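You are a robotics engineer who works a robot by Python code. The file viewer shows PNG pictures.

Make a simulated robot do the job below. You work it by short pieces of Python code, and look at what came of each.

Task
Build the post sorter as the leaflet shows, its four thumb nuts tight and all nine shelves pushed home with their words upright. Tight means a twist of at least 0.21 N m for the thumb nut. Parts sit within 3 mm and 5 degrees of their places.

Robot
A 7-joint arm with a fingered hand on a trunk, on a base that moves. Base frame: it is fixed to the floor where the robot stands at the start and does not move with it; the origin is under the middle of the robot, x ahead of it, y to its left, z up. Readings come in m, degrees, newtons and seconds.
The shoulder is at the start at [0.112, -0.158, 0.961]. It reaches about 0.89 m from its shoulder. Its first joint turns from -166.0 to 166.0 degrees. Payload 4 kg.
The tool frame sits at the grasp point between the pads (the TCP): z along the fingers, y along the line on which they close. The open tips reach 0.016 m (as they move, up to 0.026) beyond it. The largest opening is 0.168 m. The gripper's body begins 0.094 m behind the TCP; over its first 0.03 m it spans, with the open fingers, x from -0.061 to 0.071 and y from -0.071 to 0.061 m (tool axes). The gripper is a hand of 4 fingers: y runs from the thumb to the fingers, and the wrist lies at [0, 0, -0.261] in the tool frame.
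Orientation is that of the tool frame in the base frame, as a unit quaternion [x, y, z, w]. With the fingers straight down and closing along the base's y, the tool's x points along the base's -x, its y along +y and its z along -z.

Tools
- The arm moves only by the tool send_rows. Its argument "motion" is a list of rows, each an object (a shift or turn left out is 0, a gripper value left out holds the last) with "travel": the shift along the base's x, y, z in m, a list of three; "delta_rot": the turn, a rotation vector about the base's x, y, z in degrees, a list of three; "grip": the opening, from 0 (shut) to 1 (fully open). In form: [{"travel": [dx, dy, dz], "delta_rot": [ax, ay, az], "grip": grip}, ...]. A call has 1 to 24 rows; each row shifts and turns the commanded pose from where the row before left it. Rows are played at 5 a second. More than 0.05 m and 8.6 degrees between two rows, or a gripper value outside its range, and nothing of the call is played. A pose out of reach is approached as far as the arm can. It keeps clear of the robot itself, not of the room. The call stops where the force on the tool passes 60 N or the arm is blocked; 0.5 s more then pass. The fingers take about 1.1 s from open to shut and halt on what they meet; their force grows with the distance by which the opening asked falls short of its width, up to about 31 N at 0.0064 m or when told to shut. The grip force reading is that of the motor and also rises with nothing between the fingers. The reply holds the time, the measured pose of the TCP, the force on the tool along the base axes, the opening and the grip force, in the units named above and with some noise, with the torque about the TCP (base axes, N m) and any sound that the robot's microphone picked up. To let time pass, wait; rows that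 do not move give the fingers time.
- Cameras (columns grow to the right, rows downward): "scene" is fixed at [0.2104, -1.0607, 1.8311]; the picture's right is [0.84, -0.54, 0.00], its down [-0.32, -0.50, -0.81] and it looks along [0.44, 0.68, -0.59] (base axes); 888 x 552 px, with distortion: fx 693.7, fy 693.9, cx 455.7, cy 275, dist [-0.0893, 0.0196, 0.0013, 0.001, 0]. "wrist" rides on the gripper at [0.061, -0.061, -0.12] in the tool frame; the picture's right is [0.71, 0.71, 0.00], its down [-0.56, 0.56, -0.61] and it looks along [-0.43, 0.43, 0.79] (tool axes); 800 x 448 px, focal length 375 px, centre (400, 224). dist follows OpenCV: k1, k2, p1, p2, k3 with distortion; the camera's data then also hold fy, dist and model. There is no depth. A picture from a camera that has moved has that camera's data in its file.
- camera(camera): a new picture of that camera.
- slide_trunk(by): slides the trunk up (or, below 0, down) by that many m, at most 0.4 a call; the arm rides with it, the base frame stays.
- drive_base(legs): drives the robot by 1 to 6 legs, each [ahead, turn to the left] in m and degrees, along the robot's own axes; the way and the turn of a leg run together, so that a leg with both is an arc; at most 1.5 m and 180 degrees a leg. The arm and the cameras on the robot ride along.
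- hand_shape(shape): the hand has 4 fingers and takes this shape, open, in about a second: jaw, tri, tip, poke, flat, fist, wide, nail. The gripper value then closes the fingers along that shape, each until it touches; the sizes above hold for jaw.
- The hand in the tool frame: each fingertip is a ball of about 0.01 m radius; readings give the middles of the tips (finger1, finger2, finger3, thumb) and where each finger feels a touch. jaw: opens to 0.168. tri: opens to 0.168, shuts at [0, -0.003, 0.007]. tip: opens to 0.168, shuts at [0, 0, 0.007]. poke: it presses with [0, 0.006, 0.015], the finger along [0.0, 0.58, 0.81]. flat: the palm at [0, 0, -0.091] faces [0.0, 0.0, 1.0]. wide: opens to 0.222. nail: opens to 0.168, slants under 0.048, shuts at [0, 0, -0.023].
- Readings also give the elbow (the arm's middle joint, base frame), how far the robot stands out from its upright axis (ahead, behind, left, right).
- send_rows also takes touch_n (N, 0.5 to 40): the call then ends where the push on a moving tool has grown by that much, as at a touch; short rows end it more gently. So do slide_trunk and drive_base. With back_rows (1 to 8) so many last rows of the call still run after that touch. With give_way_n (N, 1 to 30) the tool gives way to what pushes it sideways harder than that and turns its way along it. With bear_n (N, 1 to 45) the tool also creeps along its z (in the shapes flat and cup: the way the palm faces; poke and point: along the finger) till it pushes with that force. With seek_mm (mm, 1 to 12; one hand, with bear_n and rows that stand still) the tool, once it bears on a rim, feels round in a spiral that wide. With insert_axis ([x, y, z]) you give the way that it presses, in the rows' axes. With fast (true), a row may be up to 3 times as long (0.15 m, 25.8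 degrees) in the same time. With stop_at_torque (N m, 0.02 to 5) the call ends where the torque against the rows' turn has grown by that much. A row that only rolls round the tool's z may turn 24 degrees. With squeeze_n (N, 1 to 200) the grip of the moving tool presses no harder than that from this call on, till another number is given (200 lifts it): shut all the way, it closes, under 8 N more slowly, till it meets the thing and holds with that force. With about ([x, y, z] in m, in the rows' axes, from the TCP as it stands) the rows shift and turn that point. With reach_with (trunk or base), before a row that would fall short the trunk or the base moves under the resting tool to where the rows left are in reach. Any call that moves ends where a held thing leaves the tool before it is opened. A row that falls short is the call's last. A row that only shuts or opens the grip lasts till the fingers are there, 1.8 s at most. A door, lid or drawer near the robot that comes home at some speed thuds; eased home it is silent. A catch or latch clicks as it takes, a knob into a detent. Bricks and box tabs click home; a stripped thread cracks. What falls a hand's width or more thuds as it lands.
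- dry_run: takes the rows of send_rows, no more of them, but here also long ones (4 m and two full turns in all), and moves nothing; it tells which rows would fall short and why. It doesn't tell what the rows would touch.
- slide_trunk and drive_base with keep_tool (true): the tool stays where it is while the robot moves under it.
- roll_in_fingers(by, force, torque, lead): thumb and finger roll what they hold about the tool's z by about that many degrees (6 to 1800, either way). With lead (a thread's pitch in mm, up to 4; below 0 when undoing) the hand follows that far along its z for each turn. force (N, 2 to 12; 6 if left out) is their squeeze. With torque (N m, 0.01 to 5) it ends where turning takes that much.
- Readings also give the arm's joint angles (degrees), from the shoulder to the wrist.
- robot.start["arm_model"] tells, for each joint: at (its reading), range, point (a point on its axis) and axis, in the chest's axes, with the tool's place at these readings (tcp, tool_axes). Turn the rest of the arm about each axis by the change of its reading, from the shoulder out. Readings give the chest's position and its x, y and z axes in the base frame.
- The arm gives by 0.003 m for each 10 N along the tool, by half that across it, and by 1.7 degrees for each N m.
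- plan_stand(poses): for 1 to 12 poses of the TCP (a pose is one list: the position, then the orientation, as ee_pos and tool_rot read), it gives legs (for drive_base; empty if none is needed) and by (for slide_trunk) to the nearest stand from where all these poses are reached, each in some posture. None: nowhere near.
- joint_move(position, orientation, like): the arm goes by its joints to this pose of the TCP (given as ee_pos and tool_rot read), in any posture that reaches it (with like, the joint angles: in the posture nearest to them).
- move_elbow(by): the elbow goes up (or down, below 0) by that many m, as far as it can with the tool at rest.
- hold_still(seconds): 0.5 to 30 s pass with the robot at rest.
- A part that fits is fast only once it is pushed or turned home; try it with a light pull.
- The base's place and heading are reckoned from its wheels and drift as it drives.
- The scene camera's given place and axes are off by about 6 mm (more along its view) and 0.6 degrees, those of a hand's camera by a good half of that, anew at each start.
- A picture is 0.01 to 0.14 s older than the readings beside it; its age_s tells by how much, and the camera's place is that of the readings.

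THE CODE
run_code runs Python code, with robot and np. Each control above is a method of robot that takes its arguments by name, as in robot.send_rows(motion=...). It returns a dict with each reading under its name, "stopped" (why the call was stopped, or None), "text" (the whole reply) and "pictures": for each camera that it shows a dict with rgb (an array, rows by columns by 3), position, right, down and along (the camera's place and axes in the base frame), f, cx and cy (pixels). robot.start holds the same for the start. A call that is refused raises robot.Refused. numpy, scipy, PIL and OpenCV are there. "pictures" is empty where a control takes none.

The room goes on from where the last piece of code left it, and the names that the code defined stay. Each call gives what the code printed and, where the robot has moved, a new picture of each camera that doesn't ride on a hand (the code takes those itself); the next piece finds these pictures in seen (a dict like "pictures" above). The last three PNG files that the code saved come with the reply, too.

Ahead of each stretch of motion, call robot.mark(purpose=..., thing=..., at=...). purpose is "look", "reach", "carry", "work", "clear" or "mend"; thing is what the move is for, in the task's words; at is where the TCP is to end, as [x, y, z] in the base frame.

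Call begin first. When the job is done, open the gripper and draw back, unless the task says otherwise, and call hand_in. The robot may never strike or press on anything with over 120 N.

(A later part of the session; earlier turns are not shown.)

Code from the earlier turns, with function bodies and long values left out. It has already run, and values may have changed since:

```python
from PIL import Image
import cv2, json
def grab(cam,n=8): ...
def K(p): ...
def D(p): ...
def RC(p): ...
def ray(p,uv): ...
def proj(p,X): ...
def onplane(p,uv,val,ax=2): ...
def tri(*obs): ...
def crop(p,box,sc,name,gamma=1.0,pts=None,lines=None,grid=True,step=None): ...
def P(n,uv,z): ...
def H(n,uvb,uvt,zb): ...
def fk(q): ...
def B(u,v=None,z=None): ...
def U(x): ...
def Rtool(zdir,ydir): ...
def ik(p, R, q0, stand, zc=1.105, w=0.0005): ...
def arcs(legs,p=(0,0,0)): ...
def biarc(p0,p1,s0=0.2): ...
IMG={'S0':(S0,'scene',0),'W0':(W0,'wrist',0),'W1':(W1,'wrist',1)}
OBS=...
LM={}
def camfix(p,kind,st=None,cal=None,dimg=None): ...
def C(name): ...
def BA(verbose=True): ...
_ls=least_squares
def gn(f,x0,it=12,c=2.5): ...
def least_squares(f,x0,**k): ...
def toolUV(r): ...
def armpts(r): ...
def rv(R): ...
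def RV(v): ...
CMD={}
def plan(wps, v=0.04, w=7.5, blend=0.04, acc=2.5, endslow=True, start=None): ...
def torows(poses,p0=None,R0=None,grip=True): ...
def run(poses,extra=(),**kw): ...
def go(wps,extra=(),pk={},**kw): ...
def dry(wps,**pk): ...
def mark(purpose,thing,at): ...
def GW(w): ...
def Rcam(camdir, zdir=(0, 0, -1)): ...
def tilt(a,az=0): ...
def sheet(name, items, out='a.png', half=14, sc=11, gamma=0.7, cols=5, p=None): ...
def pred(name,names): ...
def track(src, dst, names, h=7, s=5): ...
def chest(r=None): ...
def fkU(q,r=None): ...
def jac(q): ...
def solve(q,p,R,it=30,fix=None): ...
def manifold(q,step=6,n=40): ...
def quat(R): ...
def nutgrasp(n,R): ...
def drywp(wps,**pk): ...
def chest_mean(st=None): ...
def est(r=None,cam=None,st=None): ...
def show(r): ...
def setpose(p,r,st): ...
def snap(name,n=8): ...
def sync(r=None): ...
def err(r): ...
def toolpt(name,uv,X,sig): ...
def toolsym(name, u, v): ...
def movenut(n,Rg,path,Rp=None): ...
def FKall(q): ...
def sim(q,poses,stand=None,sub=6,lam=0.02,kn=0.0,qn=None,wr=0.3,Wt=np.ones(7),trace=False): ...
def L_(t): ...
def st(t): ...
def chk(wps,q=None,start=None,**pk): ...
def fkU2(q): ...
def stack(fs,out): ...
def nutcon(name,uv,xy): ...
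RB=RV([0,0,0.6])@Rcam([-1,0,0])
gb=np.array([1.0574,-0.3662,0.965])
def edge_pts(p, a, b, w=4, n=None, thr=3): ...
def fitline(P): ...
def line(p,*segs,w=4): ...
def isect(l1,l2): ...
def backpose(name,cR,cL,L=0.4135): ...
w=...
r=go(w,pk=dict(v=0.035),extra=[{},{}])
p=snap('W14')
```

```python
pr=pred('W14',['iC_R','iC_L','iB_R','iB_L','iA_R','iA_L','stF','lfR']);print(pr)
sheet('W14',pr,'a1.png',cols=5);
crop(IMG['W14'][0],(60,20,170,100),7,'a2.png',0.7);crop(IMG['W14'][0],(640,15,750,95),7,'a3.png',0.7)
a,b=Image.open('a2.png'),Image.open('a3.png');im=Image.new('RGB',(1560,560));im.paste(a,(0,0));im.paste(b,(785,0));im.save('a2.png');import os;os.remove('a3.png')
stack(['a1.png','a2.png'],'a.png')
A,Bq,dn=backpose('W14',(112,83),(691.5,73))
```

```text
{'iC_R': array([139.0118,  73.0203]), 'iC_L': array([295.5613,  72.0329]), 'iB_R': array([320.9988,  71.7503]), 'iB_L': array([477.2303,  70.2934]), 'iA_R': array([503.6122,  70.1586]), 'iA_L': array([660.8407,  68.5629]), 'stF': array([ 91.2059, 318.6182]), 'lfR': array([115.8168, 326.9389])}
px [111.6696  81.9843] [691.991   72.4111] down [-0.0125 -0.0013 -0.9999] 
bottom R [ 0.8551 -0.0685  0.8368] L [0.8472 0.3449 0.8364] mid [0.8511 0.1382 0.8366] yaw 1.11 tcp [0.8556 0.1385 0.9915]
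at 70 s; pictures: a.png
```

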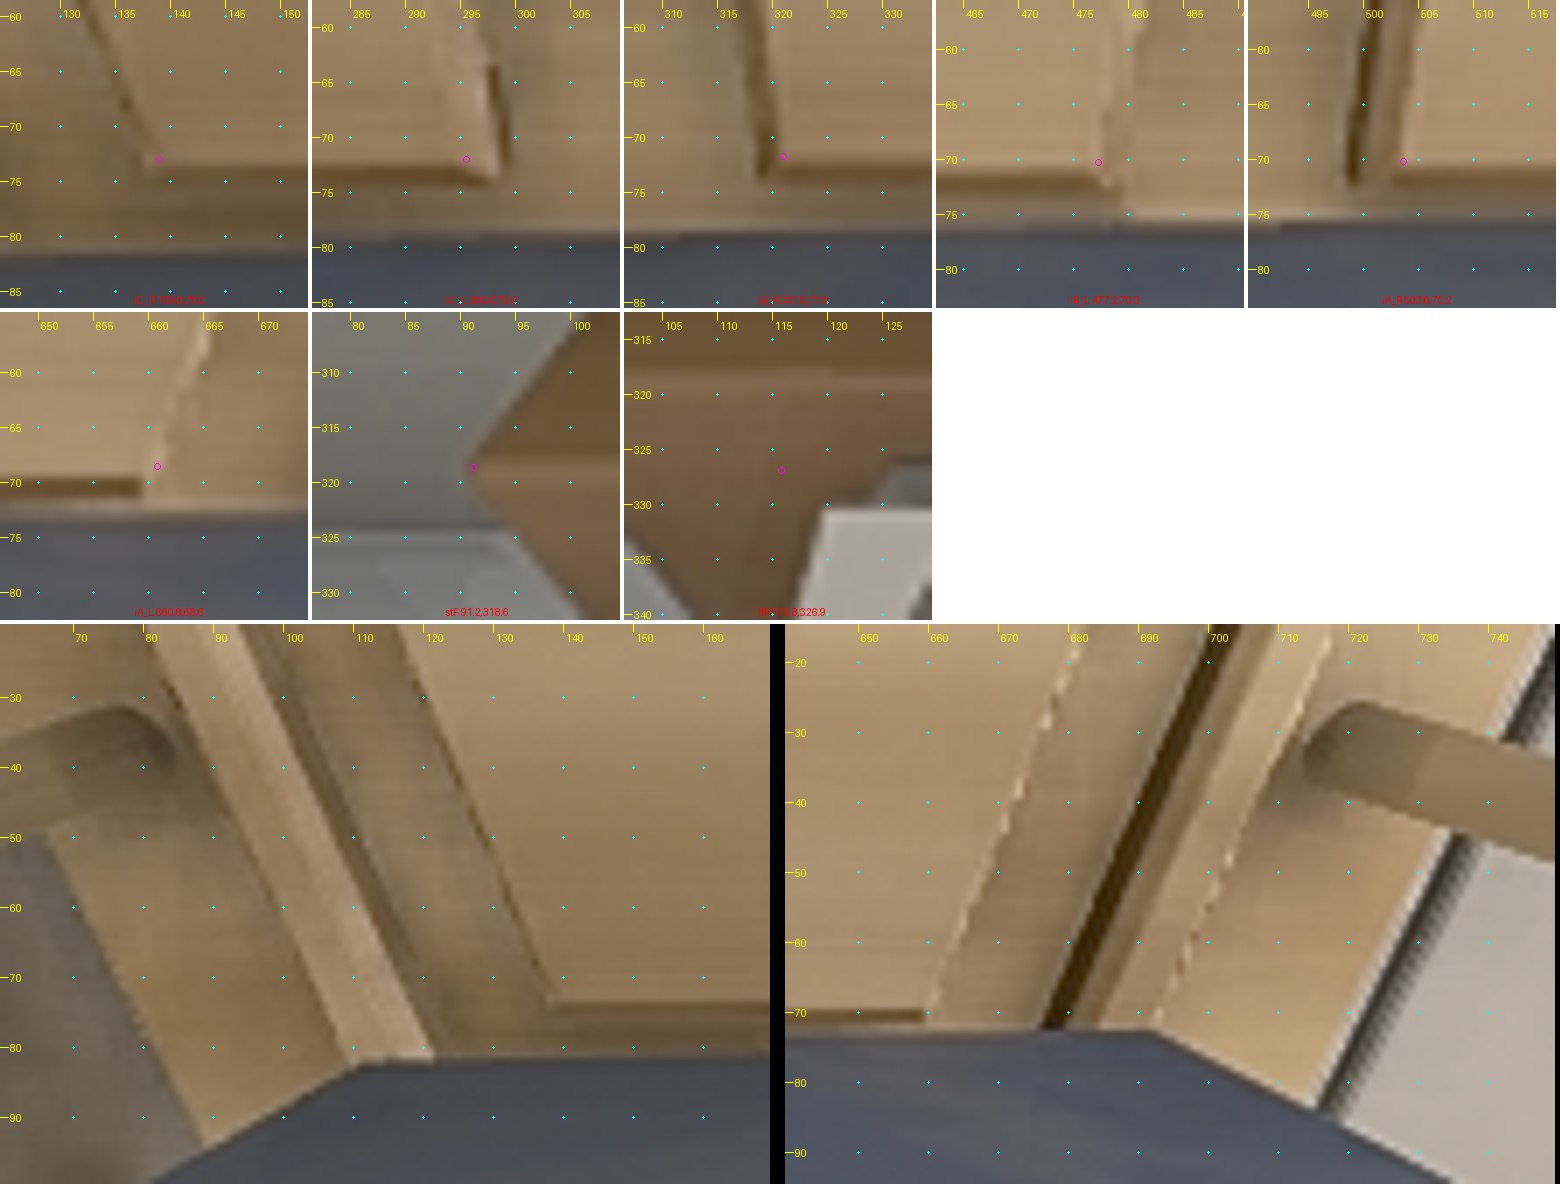

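```python
def lres(c,A,Bq,pts):
    # pixel distance of pts from the projection of 3D line A-B
    n=np.cross(A-c['position'],Bq-c['position']);n=n@RC(c);n=n/np.hypot(n[0],n[1])
    x=cv2.undistortPoints(np.array(pts,float).reshape(-1,1,2),K(c),D(c)).reshape(-1,2)
    return (x@n[:2]+n[2])*c['f']
def fitback(name,cR,cL,L=0.4135):
    p=IMG[name][0];c=C(name);cR=np.array(cR);cL=np.array(cL);pt,Rt=p['tool']
    E=dict(b=edge_pts(p,cR+(cL-cR)*0.02,cR+(cL-cR)*0.98,2.5),r=edge_pts(p,cR+[-8,4.3],cR+[-105,57],3),l=edge_pts(p,cL+[8,4],cL+[102,51],3),
       t=np.r_[edge_pts(p,(5,258),(170,255.7),3),edge_pts(p,(640,249.5),(795,247.3),3),edge_pts(p,(400,252.6),(410,252.5),3)])
    def f(x):
        R=RV(x[3:6]);P=lambda a,b,z:x[:3]+R@np.array([a,b,z]);H=x[6]
        r=np.r_[lres(c,P(-.003,-1,0),P(-.003,1,0),E['b'])*0.5,lres(c,P(-.003,-L/2,0),P(-.003,-L/2,1),E['r']),lres(c,P(-.003,L/2,0),P(-.003,L/2,1),E['l']),lres(c,P(.003,-1,H),P(.003,1,H),E['t'])*0.6]
        return np.r_[r,(R[:,0]@(pt+Rt@[0,0.0005,0.006]-x[:3]))/0.0002,(H-0.175)/0.003]
    o=_ls(f,np.r_[pt-[0,0,0.155],0,0,0.6,0.175],loss='cauchy',f_scale=0.5,x_scale=[.001]*3+[.2]*3+[.001]);print(o.x,np.median(np.abs(o.fun)).round(2));return o.x
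x=fitback('W14',(112,82),(692,72.4));print(IMG['W14'][0]['tool'][0]);x13=fitback('W13',(112.3,82.4),(690.3,73.8))
OBS['W14']=dict(iC_R=(138.6,73.5),iC_L=(294.8,72.6),iB_R=(320.8,72.6),iB_L=(476.8,71.3),iA_R=(503.3,70.6),iA_L=(659.5,69.5),stF=(90.8,318))
for o in OBS.values(): o.pop('lfR',None)
BA(False)
x=fitback('W14',(112,82),(692,72.4))
for n in('iC_R','iC_L','iB_R','iB_L','iA_R','iA_L'):print(n,LM[n])
```

```text
[ 0.8542  0.1382  0.8365 -0.0805  0.6958  1.11    0.1761] 0.07
[0.8556 0.1385 0.9915]
[ 1.0556 -0.3662  0.8603 -0.2374  0.3847  0.9827  0.1766] 0.1
S0 rms 0.24 {}
W0 rms 0.13 {}
W1 rms 0.15 {}
W3 rms 0.27 {}
W2 rms 0.15 {}
W4 rms 0.13 {}
W5 rms 0.18 {}
W7 rms 0.2 {}
W9 rms 0.2 {}
W11 rms 0.24 {}
W12 rms 0.16 {}
W14 rms 0.19 {}
scene [-0.0055 -0.0057 -0.0046 -0.0082 -0.0127 -0.0005] 
wrist [-0.0017 -0.0008  0.0008 -0.0025  0.0009  0.0018] sd [0.0003 0.0015 0.0016 0.0011 0.0012 0.0012] 
stand {0: array([-0.0105,  0.0044,  0.0043]), 1: array([ 0.0019,  0.    , -0.0016])}
[ 0.8537  0.1385  0.8364 -0.0966  0.7868  1.1376  0.1757] 0.08
iC_R [ 0.8525 -0.0547  0.8242]
iC_L [0.8515 0.0605 0.8239]
iB_R [0.8511 0.0795 0.8243]
iB_L [0.8498 0.1945 0.8242]
iA_R [0.8495 0.2139 0.8242]
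iA_L [0.8481 0.3293 0.8242]
at 70 s; pictures: none, as the robot has not moved
```

```python
def correct(name,pobj,rot_obj,ptarget,rot_target):
    # tool pose that takes the held thing from its measured pose to the target
    pt,Rt=IMG[name][0]['tool'];dR=RV(rot_target)@RV(rot_obj).T
    return np.array(ptarget)+dR@(pt-np.array(pobj)),dR@Rt
CMD['p'],CMD['R']=IMG['W14'][0]['tool']
pT,RTg=correct('W14',x[:3],x[3:6],[0.8559,0.1373,0.8182],[0,0,0.655]);print(pT)
r=go([(pT+[0,0,0.010],RTg)],pk=dict(v=0.004),extra=[{}])
p=snap('W15');x=fitback('W15',(112,82),(692,72.4));crop(p,(60,20,740,110),2.3,'a.png',0.7)
```

```text
[0.8556 0.137  0.9733]
t 71.3 stop None uvz [0.8562 0.1345 0.9828] F [-0.9 -0.6 -1.8] T [-0.02 -0.06  0.02] w 0.0089 gf 31.2 q [-56.5, 34.7, 14.0, 104.2, 0.2, 61.0, -23.1] chest z 1.1018
   est [0.8564 0.1354 0.9829] est-cmd mm [ 0.8 -1.5 -0.4] deg [-0.03  0.09  0.5 ]
   >> ['touch: [[0.0082, 0.0043, 0.0052], [0.0038, 0.0087, 0.0062], [-0.0085, -0.004, 0.0061], [-0.0035, -0.0069, 0.0061]]', "joints allow a turn about the tool's z of: [200.0, -160.0]"]
[ 0.8571  0.1353  0.8275 -0.1021 -0.0523  1.0484  0.1761] 0.07
at 71 s; pictures: scene, a.png
```

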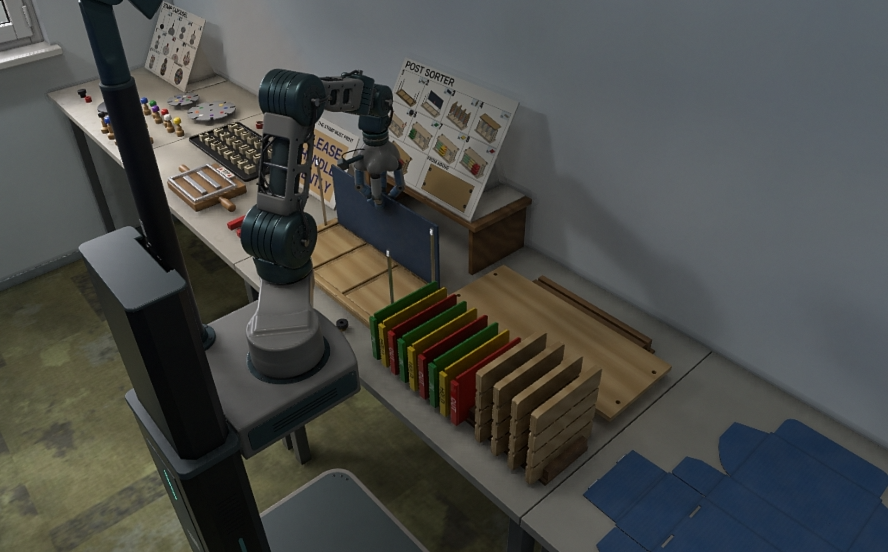

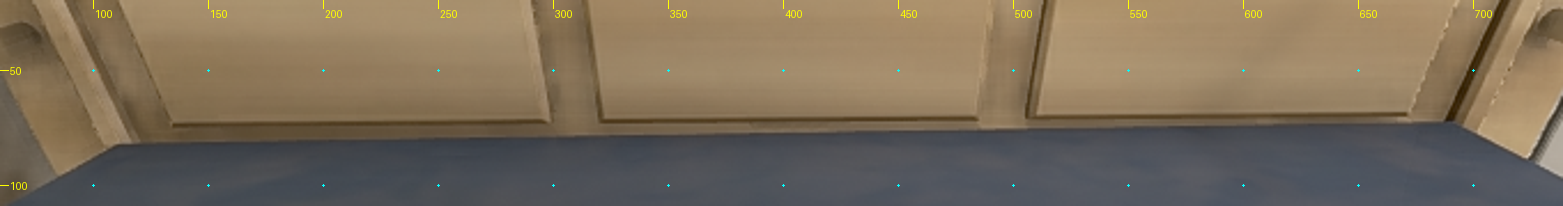

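```python
print(track('W14','W15',['iC_L','iB_R','iA_R','iA_L'],h=4,s=3),pred('W15',['iC_L','iB_R','iA_R','iA_L']))
CMD['p'],CMD['R']=IMG['W15'][0]['tool']
pT,RTg=correct('W15',x[:3],x[3:6],[0.8559,0.1373,0.8182],[0,0,0.655]);print(pT)
mark('work','back',pT)
r=run([(pT+[0,0,0.008],RTg,0),(pT+[0,0,0.007],RTg,0)]+[(pT+[0,0,z],RTg,0) for z in np.arange(0.005,-0.0041,-0.0015)],touch_n=5)
p=snap('W16');x=fitback('W16',(112,82),(692,72.4));crop(p,(0,0,800,448),2,'a.png',0.7)
```

```text
{'iC_L': (np.float64(295.2), np.float64(71.82)), 'iB_R': (np.float64(322.07), np.float64(71.79)), 'iA_R': (np.float64(510.65), np.float64(69.73))} {'iC_L': array([296.0228,  71.8178]), 'iB_R': array([322.3857,  71.5576]), 'iA_R': array([510.8742,  69.7012]), 'iA_L': array([672.722 ,  68.0683])}
[0.8554 0.1372 0.9735]
t 73.0 stop stopped in row 6: the force on the tool changed by as much as was asked; the commanded pose now lies on the row's line, as far along as the tool got uvz [0.8559 0.1382 0.9774] F [ 0.4 -1.4 -3.2] T [-0.02  0.01 -0.01] w 0.009 gf 30.9 q [-56.7, 34.6, 14.5, 104.6, 0.2, 60.2, -22.3] chest z 1.1018
   est [0.8556 0.1382 0.9777] est-cmd mm [0.1 1.  8.1] deg [-0.21  0.06 -0.06]
   >> ['touch: [[0.0081, 0.0037, 0.0051], [0.0045, 0.0093, 0.0065], [-0.0098, -0.0044, 0.0061], [-0.0035, -0.007, 0.006]]', "joints allow a turn about the tool's z of: [200.0, -160.0]", "stopped in row 6: the force on the tool changed by as much as was asked; the commanded pose now lies on the row's line, as far along as the tool got"]
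[ 0.8556  0.1378  0.8225 -0.3009  0.1495  0.5622  0.176 ] 0.07
at 73 s; pictures: scene, a.png
```

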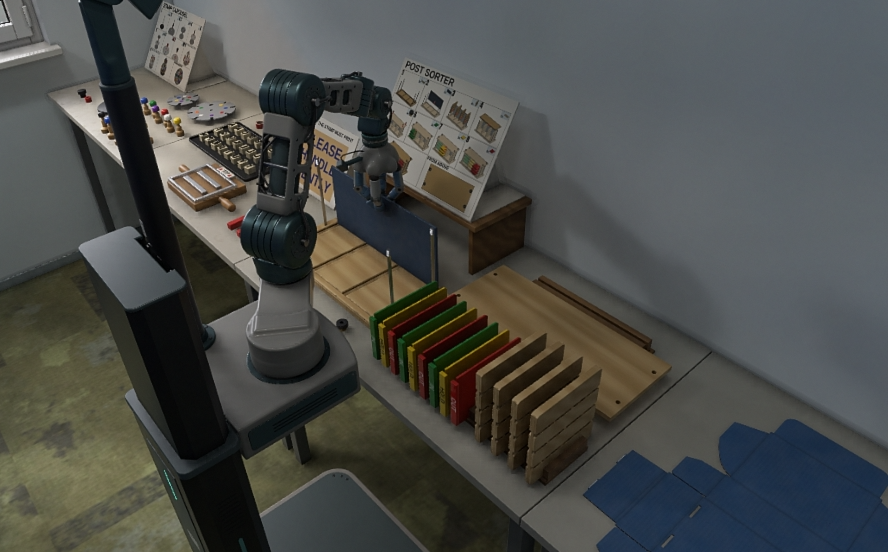

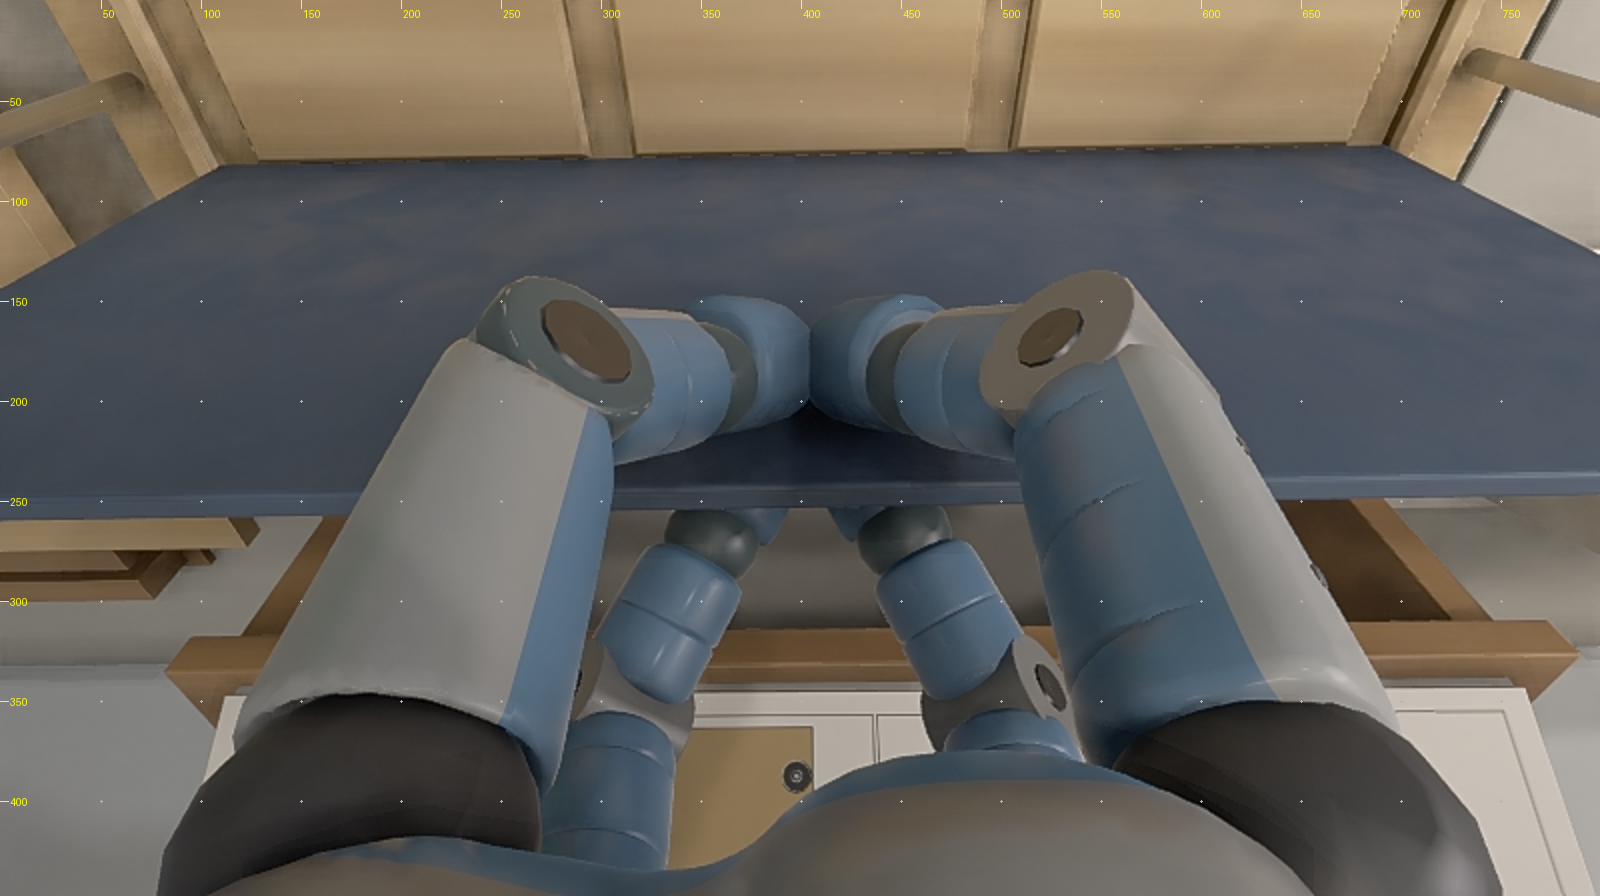

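```python
def multi(p,boxes,sc,out='a.png',gamma=0.7,pts=None,lines=None,step=None):
    ims=[]
    for b in boxes:
        crop(p,b,sc,'_t.png',gamma,pts=pts,lines=lines,step=step);ims.append(Image.open('_t.png').copy())
    os.remove('_t.png')
    im=Image.new('RGB',(sum(i.width+4 for i in ims),max(i.height for i in ims)),(255,255,255));x=0
    for i in ims: im.paste(i,(x,0));x+=i.width+4
    im.save(out)
multi(IMG['W16'][0],[(95,60,140,95),(285,60,325,95),(660,52,710,87)],12,step=5)
```

```text
at 73 s; pictures: a.png
```

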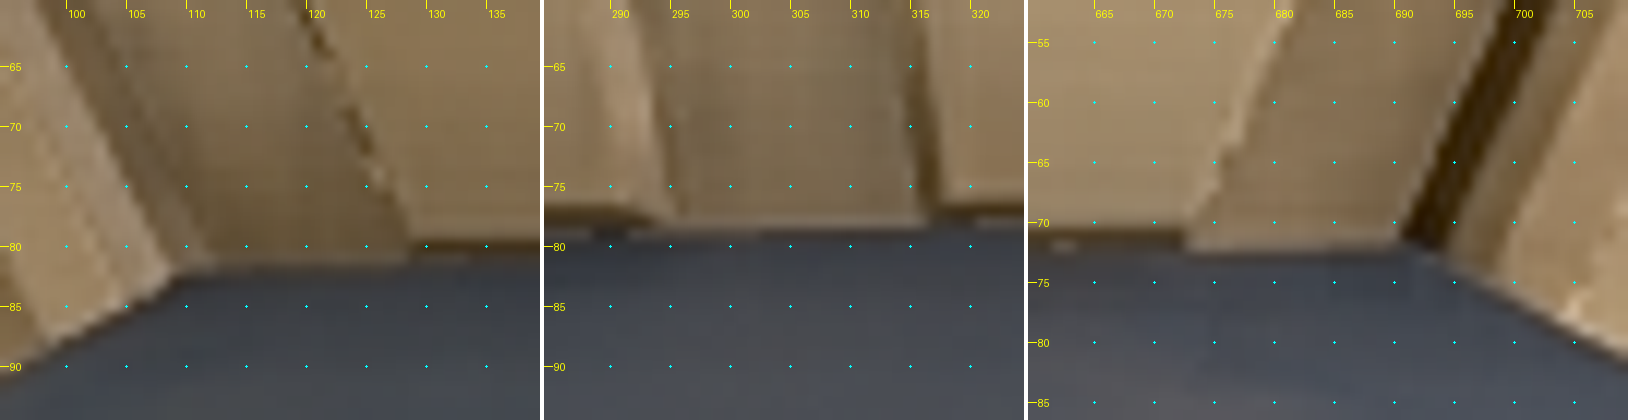

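```python
p0=CMD['p'].copy();R0=CMD['R']
r=run([(p0+[0.0005,-0.0003,-0.0005],RV([0.2,0,0.05])@R0,0)]+[(p0+[0.0005,-0.0003,-z],RV([0.2,0,0.05])@R0,0) for z in np.arange(0.0015,0.0081,0.001)],touch_n=12)
p=snap('W17');x=fitback('W17',(112,82),(692,72.4))
multi(p,[(95,60,140,95),(285,60,325,95),(660,52,710,87)],12,step=5)
```

```text
t 75.3 stop stopped in row 8: the force on the tool changed by as much as was asked; the commanded pose now lies on the row's line, as far along as the tool got uvz [0.8565 0.1373 0.9775] F [-1.   1.2 -1.1] T [0.01 0.03 0.06] w 0.009 gf 30.9 q [-56.4, 34.5, 14.6, 104.7, 0.1, 60.0, -22.4] chest z 1.1017
   est [0.8565 0.137  0.9771] est-cmd mm [ 0.4 -0.9  6.9] deg [-0.1   0.03 -0.06]
   >> ['touch: [[0.0081, 0.0043, 0.0054], [0.004, 0.0092, 0.0059], [-0.0084, -0.0035, 0.0053], [-0.0036, -0.0071, 0.0063]]', "joints allow a turn about the tool's z of: [200.0, -160.0]", "stopped in row 8: the force on the tool changed by as much as was asked; the commanded pose now lies on the row's line, as far along as the tool got"]
[0.856  0.1372 0.8218 0.065  0.3038 0.6337 0.176 ] 0.08
at 75 s; pictures: scene, a.png
```

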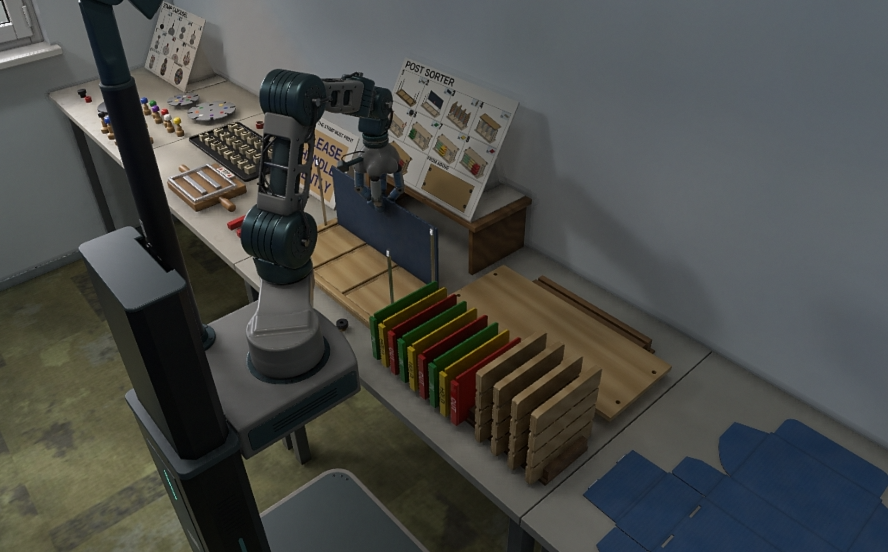

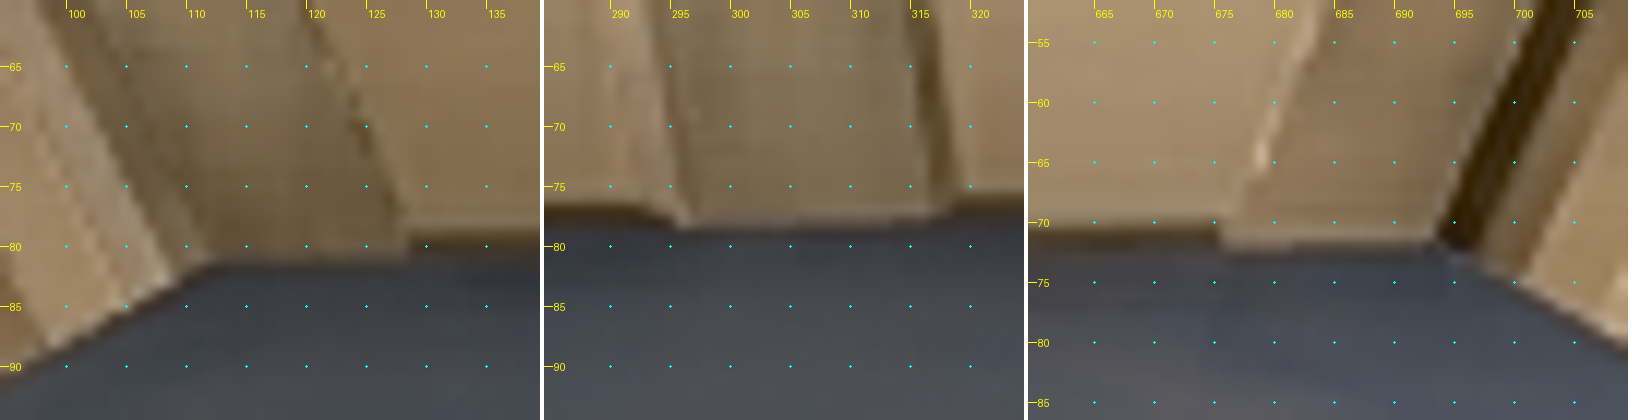

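```python
p0=CMD['p'].copy();R0=CMD['R']
r=run([(p0+[0.0012,0,0.0004],R0,0),(p0+[0.0015,0,0.0004],R0,0)]+[(p0+[0.0015,0,-z],R0,0) for z in np.arange(0.001,0.0091,0.001)],touch_n=15)
p=snap('W18');x=fitback('W18',(112,82),(692,72.4))
multi(p,[(95,60,140,95),(285,60,325,95),(660,52,710,87)],12,step=5)
crop(grab('scene',12),(325,160,445,290),11,'b.png',0.7)
```

```text
t 77.8 stop stopped in row 10: the force on the tool changed by as much as was asked; the commanded pose now lies on the row's line, as far along as the tool got uvz [0.8578 0.1377 0.9762] F [-0.6 -1.1  0.8] T [0.03 0.05 0.03] w 0.0088 gf 31.1 q [-56.1, 34.2, 14.9, 104.4, 0.1, 60.1, -22.4] chest z 1.1017
   est [0.8579 0.1371 0.9762] est-cmd mm [-0.1  0.1  8.2] deg [-0.02  0.05 -0.05]
   >> ['touch: [[0.0075, 0.004, 0.0049], [0.0045, 0.0094, 0.006], [-0.0095, -0.0049, 0.0049], [-0.0048, -0.0067, 0.0063]]', "joints allow a turn about the tool's z of: [200.0, -160.0]", "stopped in row 10: the force on the tool changed by as much as was asked; the commanded pose now lies on the row's line, as far along as the tool got"]
[0.8562 0.1378 0.8231 0.0515 0.8158 0.5643 0.174 ] 0.06
at 78 s; pictures: scene, a.png, b.png
```

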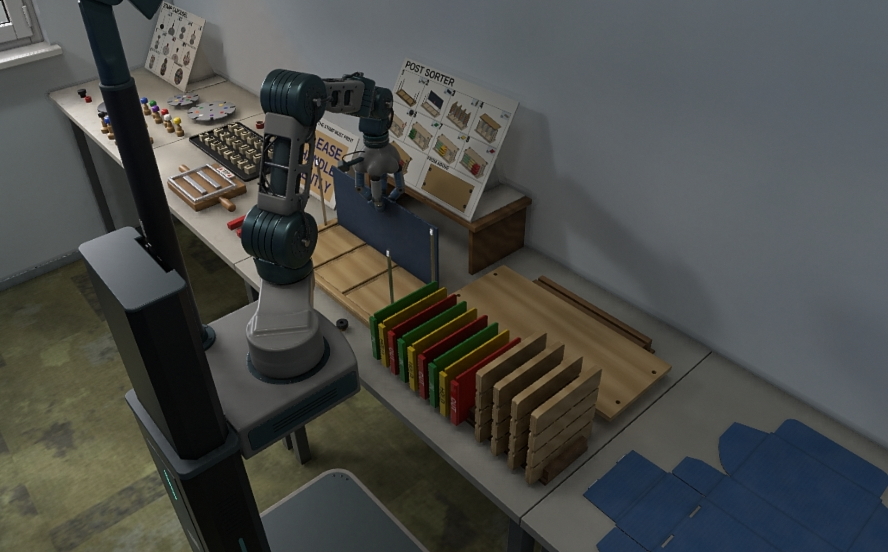

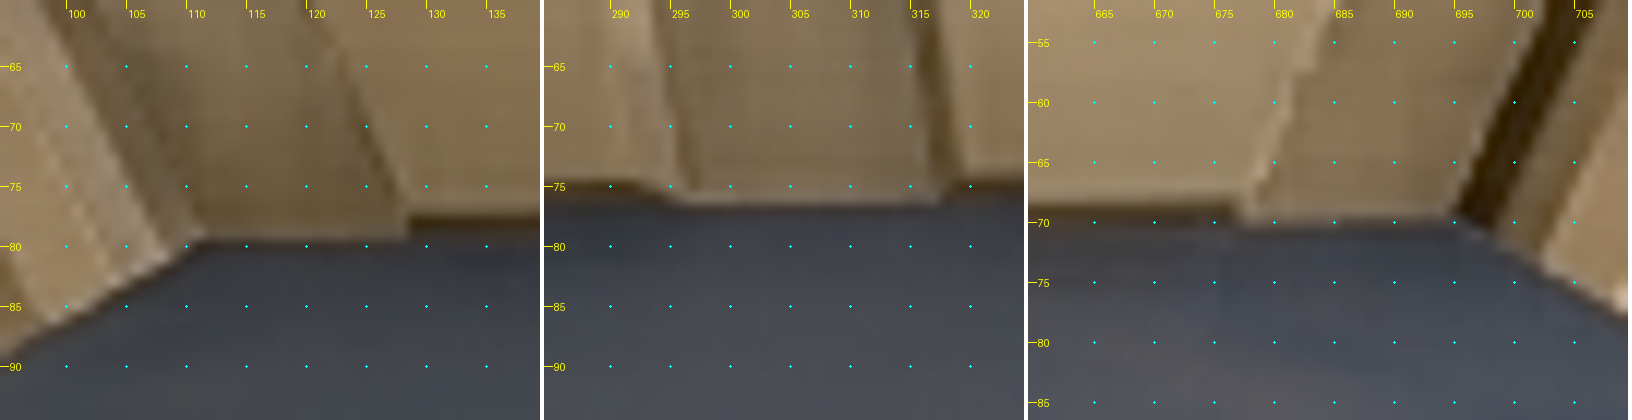

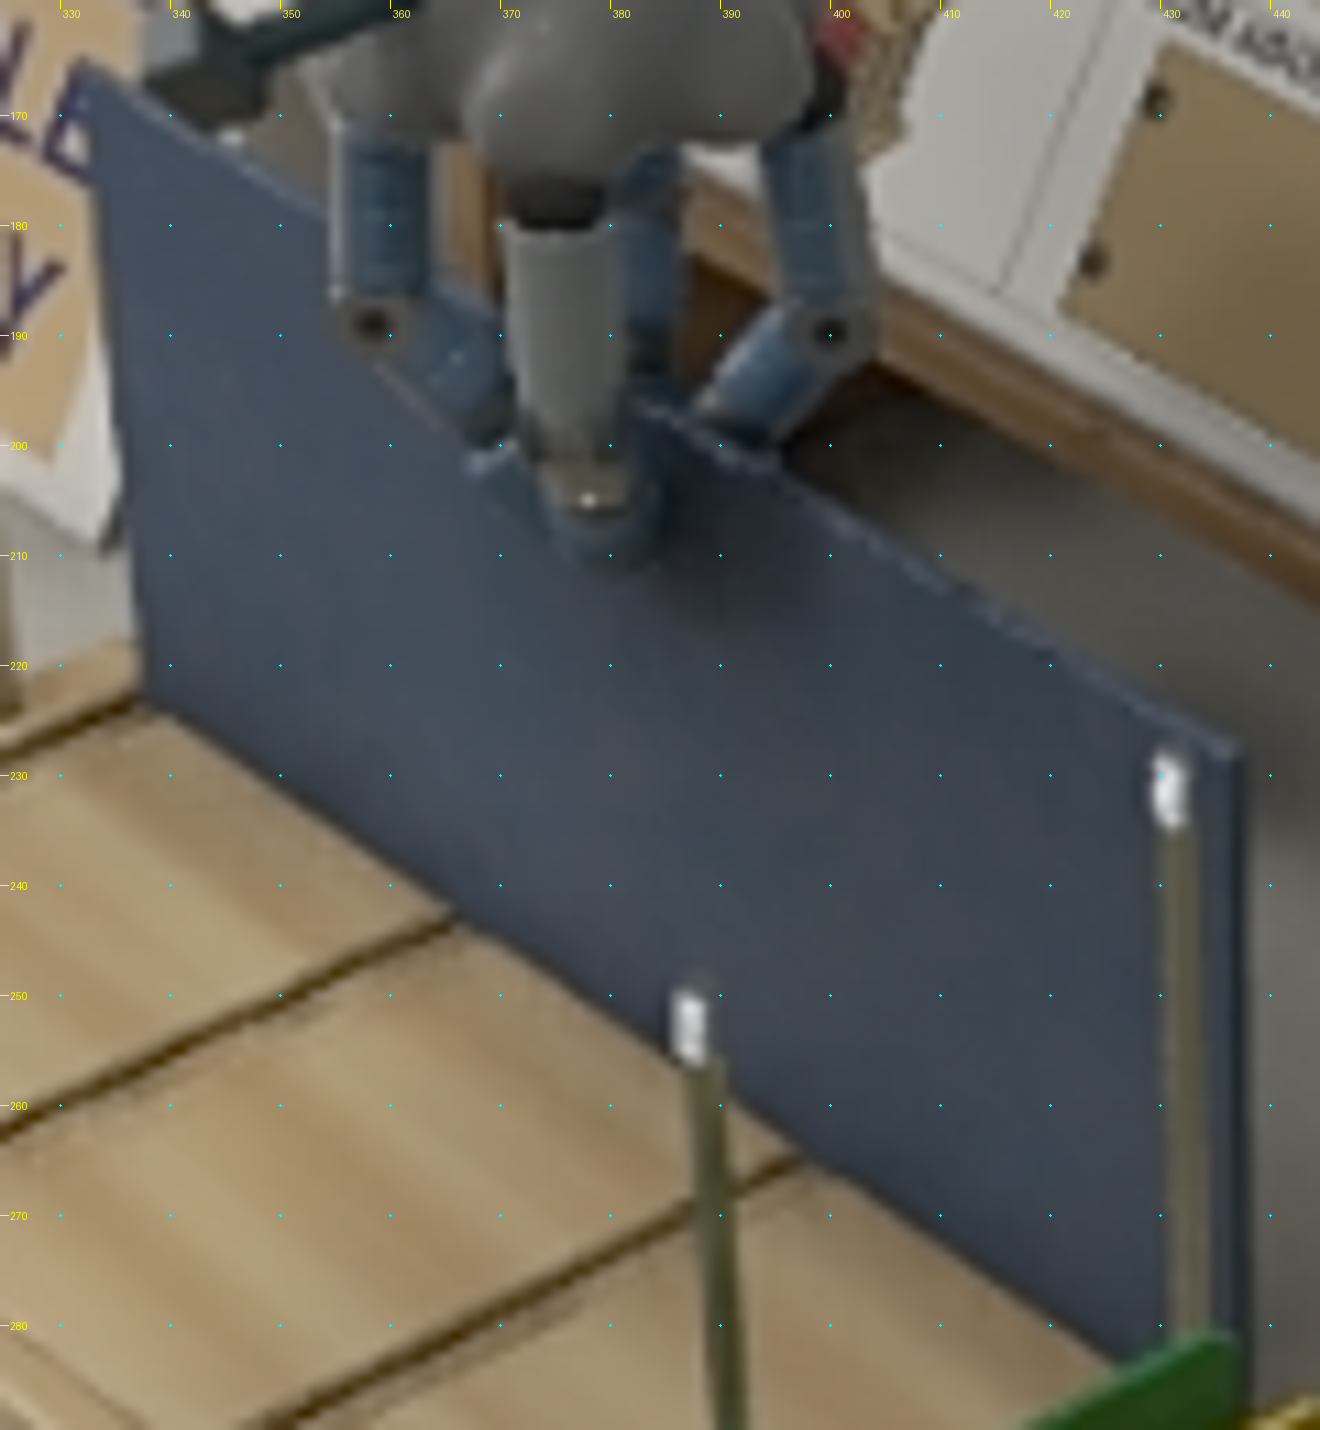

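```python
def ssnap(name,n=16): IMG[name]=(grab('scene',n),'scene',0);return IMG[name][0]
S2=ssnap('S2');c=C('S2')
sheet('S2',dict(bL=(332,165),bR=(436,228),rBR=OBS['S0']['rBR'],rFR=OBS['S0']['rFR']),'a1.png')
multi(IMG['W8'][0],[(290,260,480,330)],8,'a2.png')
stack(['a1.png','a2.png'],'a.png')
c8=C('W8');b=onplane(c8,(400,277),LM['leg'][2]);print(b,[onplane(c8,(400,y),b[0],0) for y in (295,297,300)])
print(onplane(c,(330.5,165.7),0.8528,0),onplane(c,(435.7,229),0.8574,0))
c18=C('W18')
for z in (0.818,0.8215): print(onplane(c18,(111.5,79.2),z),onplane(c18,(695,69.5),z))
```

```text
[0.67   0.2334 0.8011] [array([0.67  , 0.2333, 0.8136]), array([0.67  , 0.2333, 0.815 ]), array([0.67  , 0.2333, 0.8169])]
[0.8528 0.3455 0.9964] [ 0.8574 -0.0723  0.9972]
[ 0.8559 -0.0711  0.818 ] [0.8518 0.3471 0.818 ]
[ 0.8548 -0.0685  0.8215] [0.8507 0.3445 0.8215]
at 78 s; pictures: a.png
```

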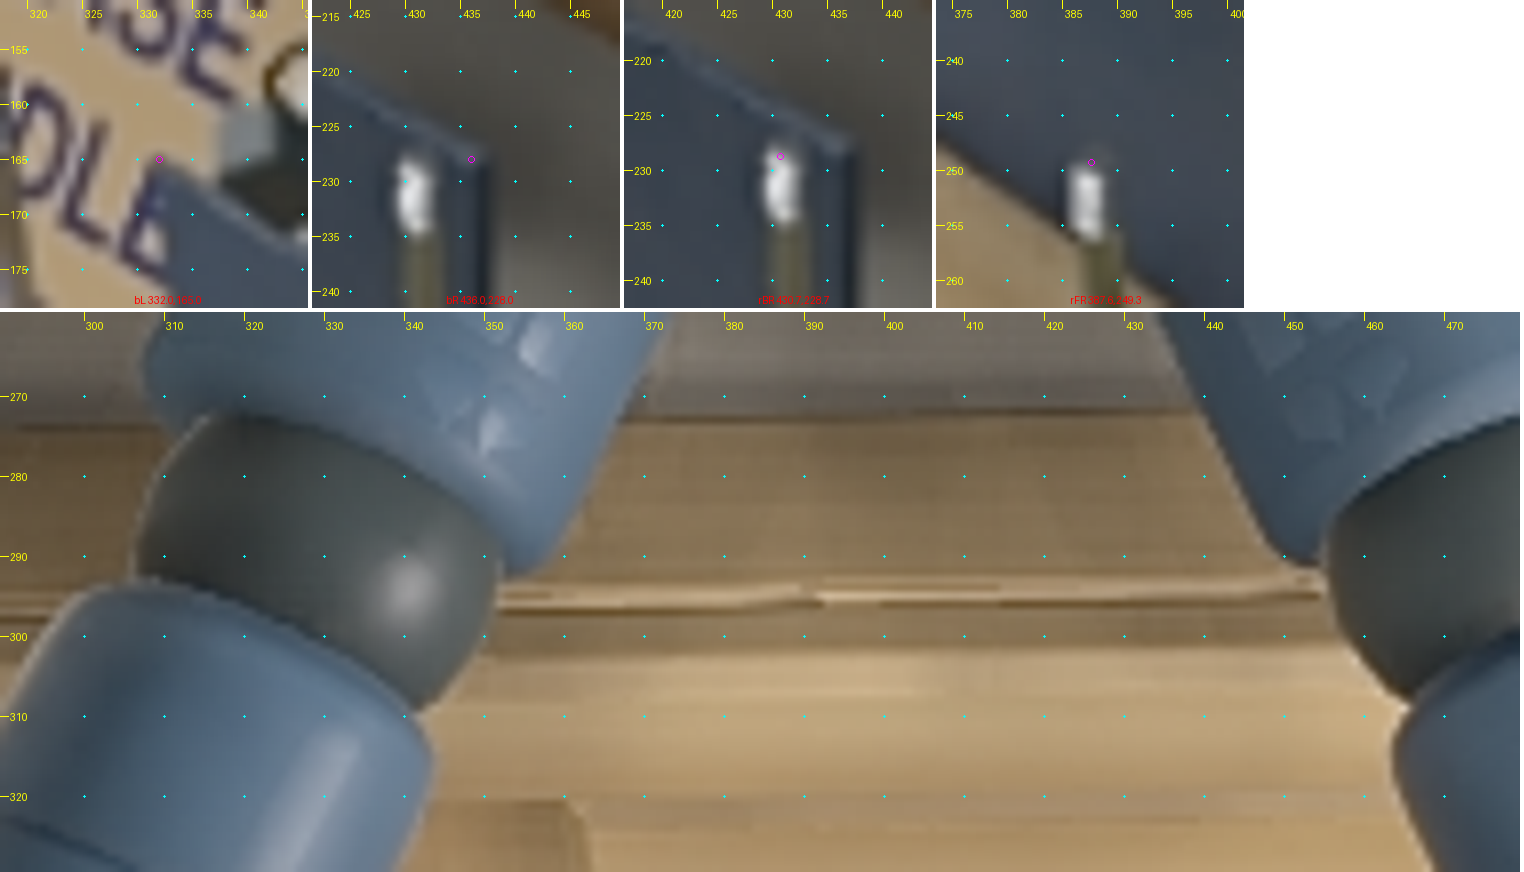

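```python
p0=CMD['p'].copy();R0=CMD['R']
mark('clear','back',p0+[0,0,0.06])
r=run([(p0+[-0.0018,0,0.0003],R0,0)],extra=[dict(grip=GW(0.024))])
p=snap('W19');crop(p,(0,0,800,448),2,'a.png',0.7)
multi(p,[(95,60,140,95),(285,60,325,95),(660,52,710,87)],12,'b.png',step=5)
```

```text
t 79.2 stop None uvz [0.8558 0.1363 0.9767] F [ 0.1 -0.   0.3] T [-0.02 -0.01  0.02] w 0.026 gf 0.1 q [-56.4, 34.3, 14.4, 105.1, 0.2, 59.8, -22.4] chest z 1.1018
   est [0.8554 0.1369 0.9764] est-cmd mm [-0.8 -0.3 -0.1] deg [-0.03 -0.11  0.06]
   >> ["joints allow a turn about the tool's z of: [200.0, -160.0]"]
at 80 s; pictures: scene, a.png, b.png
```

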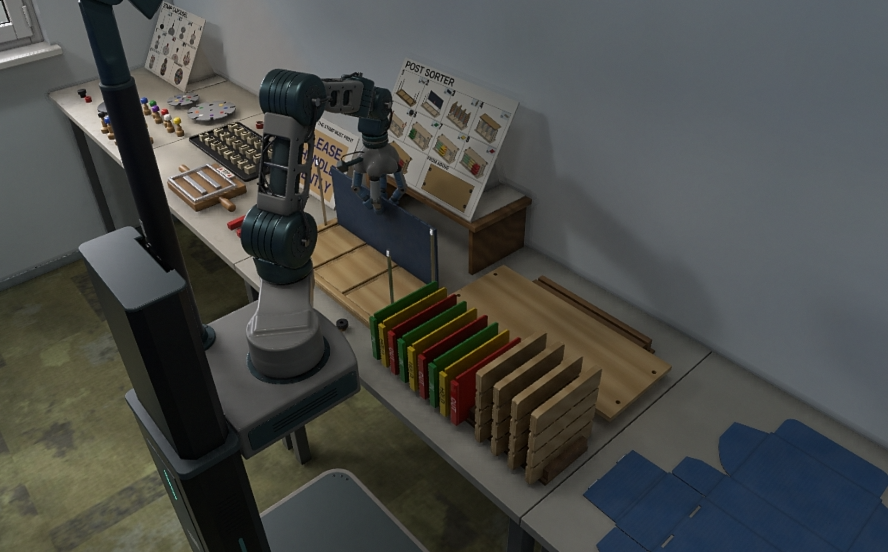

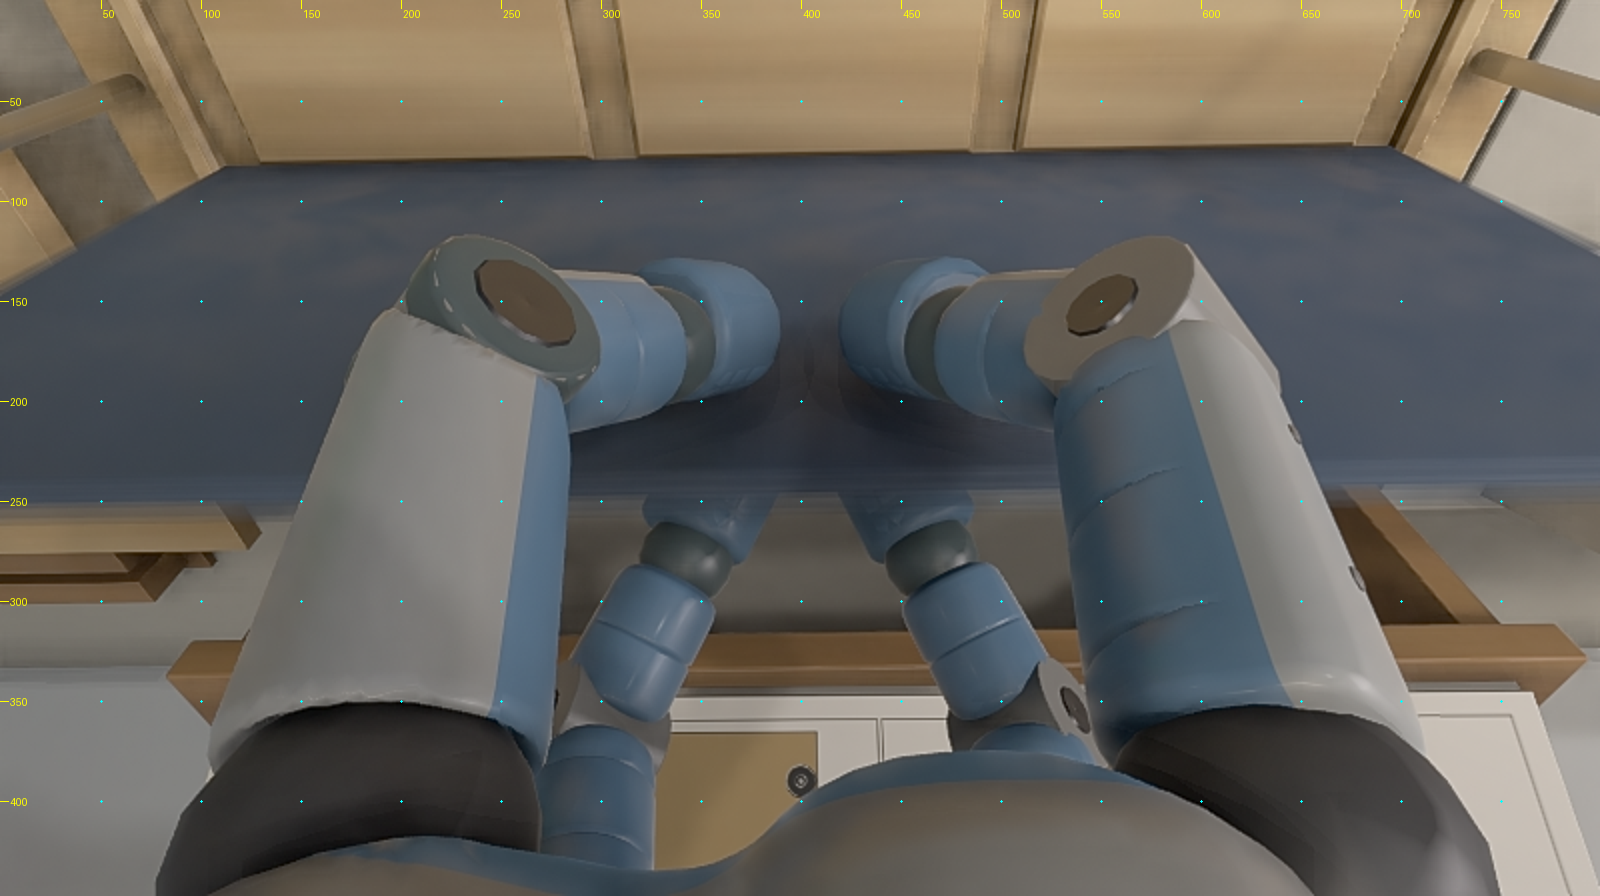

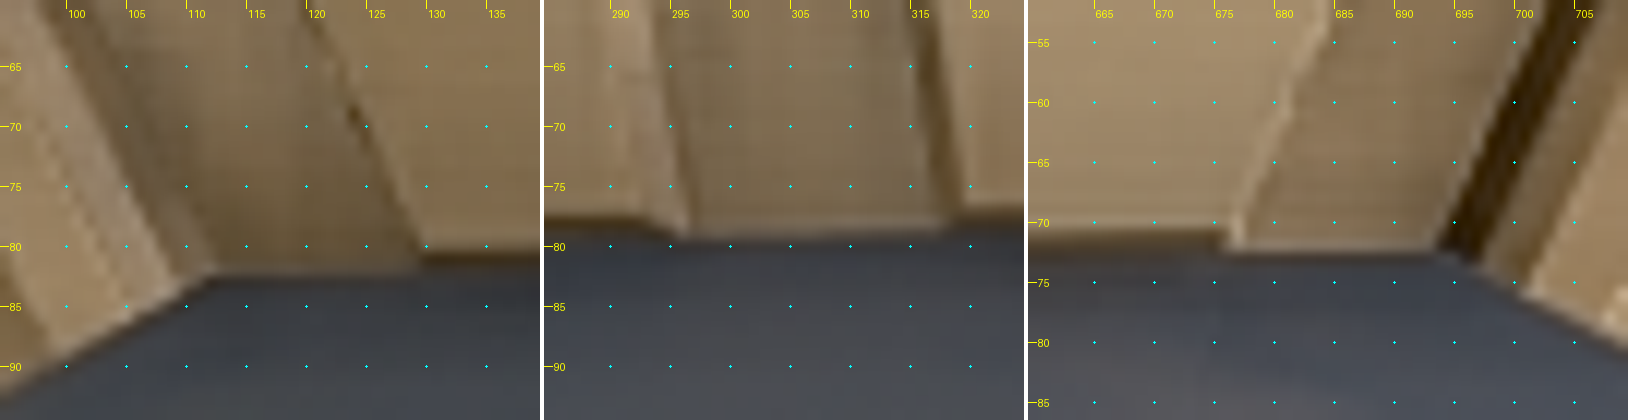

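```python
def topedge(p,y0=248):
    col=p['rgb'][215:275,20:60].mean((1,2));i=np.argmax(np.diff(col));return 215+i+0.5
for k in range(6):
    q=robot.camera(camera='wrist')['pictures']['wrist'];print(topedge(q),q['age_s'],end=' | ')
print(topedge(IMG['W17'][0]),topedge(IMG['W18'][0]))
r=robot.hold_still(seconds=0.5);show(r);print(r['text'])
p=snap('W19');crop(p,(0,0,800,448),2,'a.png',0.7);print(topedge(p))
```

```text
257.5 0.092 | 257.5 0.092 | 257.5 0.092 | 257.5 0.092 | 257.5 0.092 | 257.5 0.092 | 258.5 259.5
t 80.3 stop None uvz [0.8558 0.1363 0.9768] F [-0.9  0.  -0.7] T [0.01 0.01 0.  ] w 0.0255 gf 0.1 q [-56.4, 34.3, 14.4, 105.1, 0.2, 59.8, -22.4] chest z 1.1018
clock: 80.3
ee_pos: [0.8216, 0.2757, 0.9768]
tool_rot: [0.307, 0.952, 0.004, 0.005]
contact_force: [-0.9, -0.1, -0.7]
mean force: [-0.04, 0.04, 0.18]
torque: [0.01, 0.01, 0.0]
gripper_width: 0.0255
grip_force: 0.1
shape: jaw
fingertips: [[0.0222, 0.0007, 0.0075], [-0.0009, 0.0227, 0.0065], [-0.0216, -0.0003, 0.0066], [-0.0002, -0.022, 0.0058]]
joint angles: [-56.4, 34.3, 14.4, 105.1, 0.2, 59.8, -22.4]
elbow: [0.5934, 0.1298, 1.3467]
trunk travel left (down, up): [-0.586, 0.004]
robot x, y, heading: [0.3784, -0.0804, 10.1]
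stands out: [0.554, 0.263, 0.336, 0.267]
chest position: [0.3819, -0.0837, 1.1018]
chest axes: [[0.9844, 0.1758, 0.0], [-0.1758, 0.9844, -0.0002], [0.0, 0.0002, 1.0]]
258.5
at 80 s; pictures: scene, a.png
```

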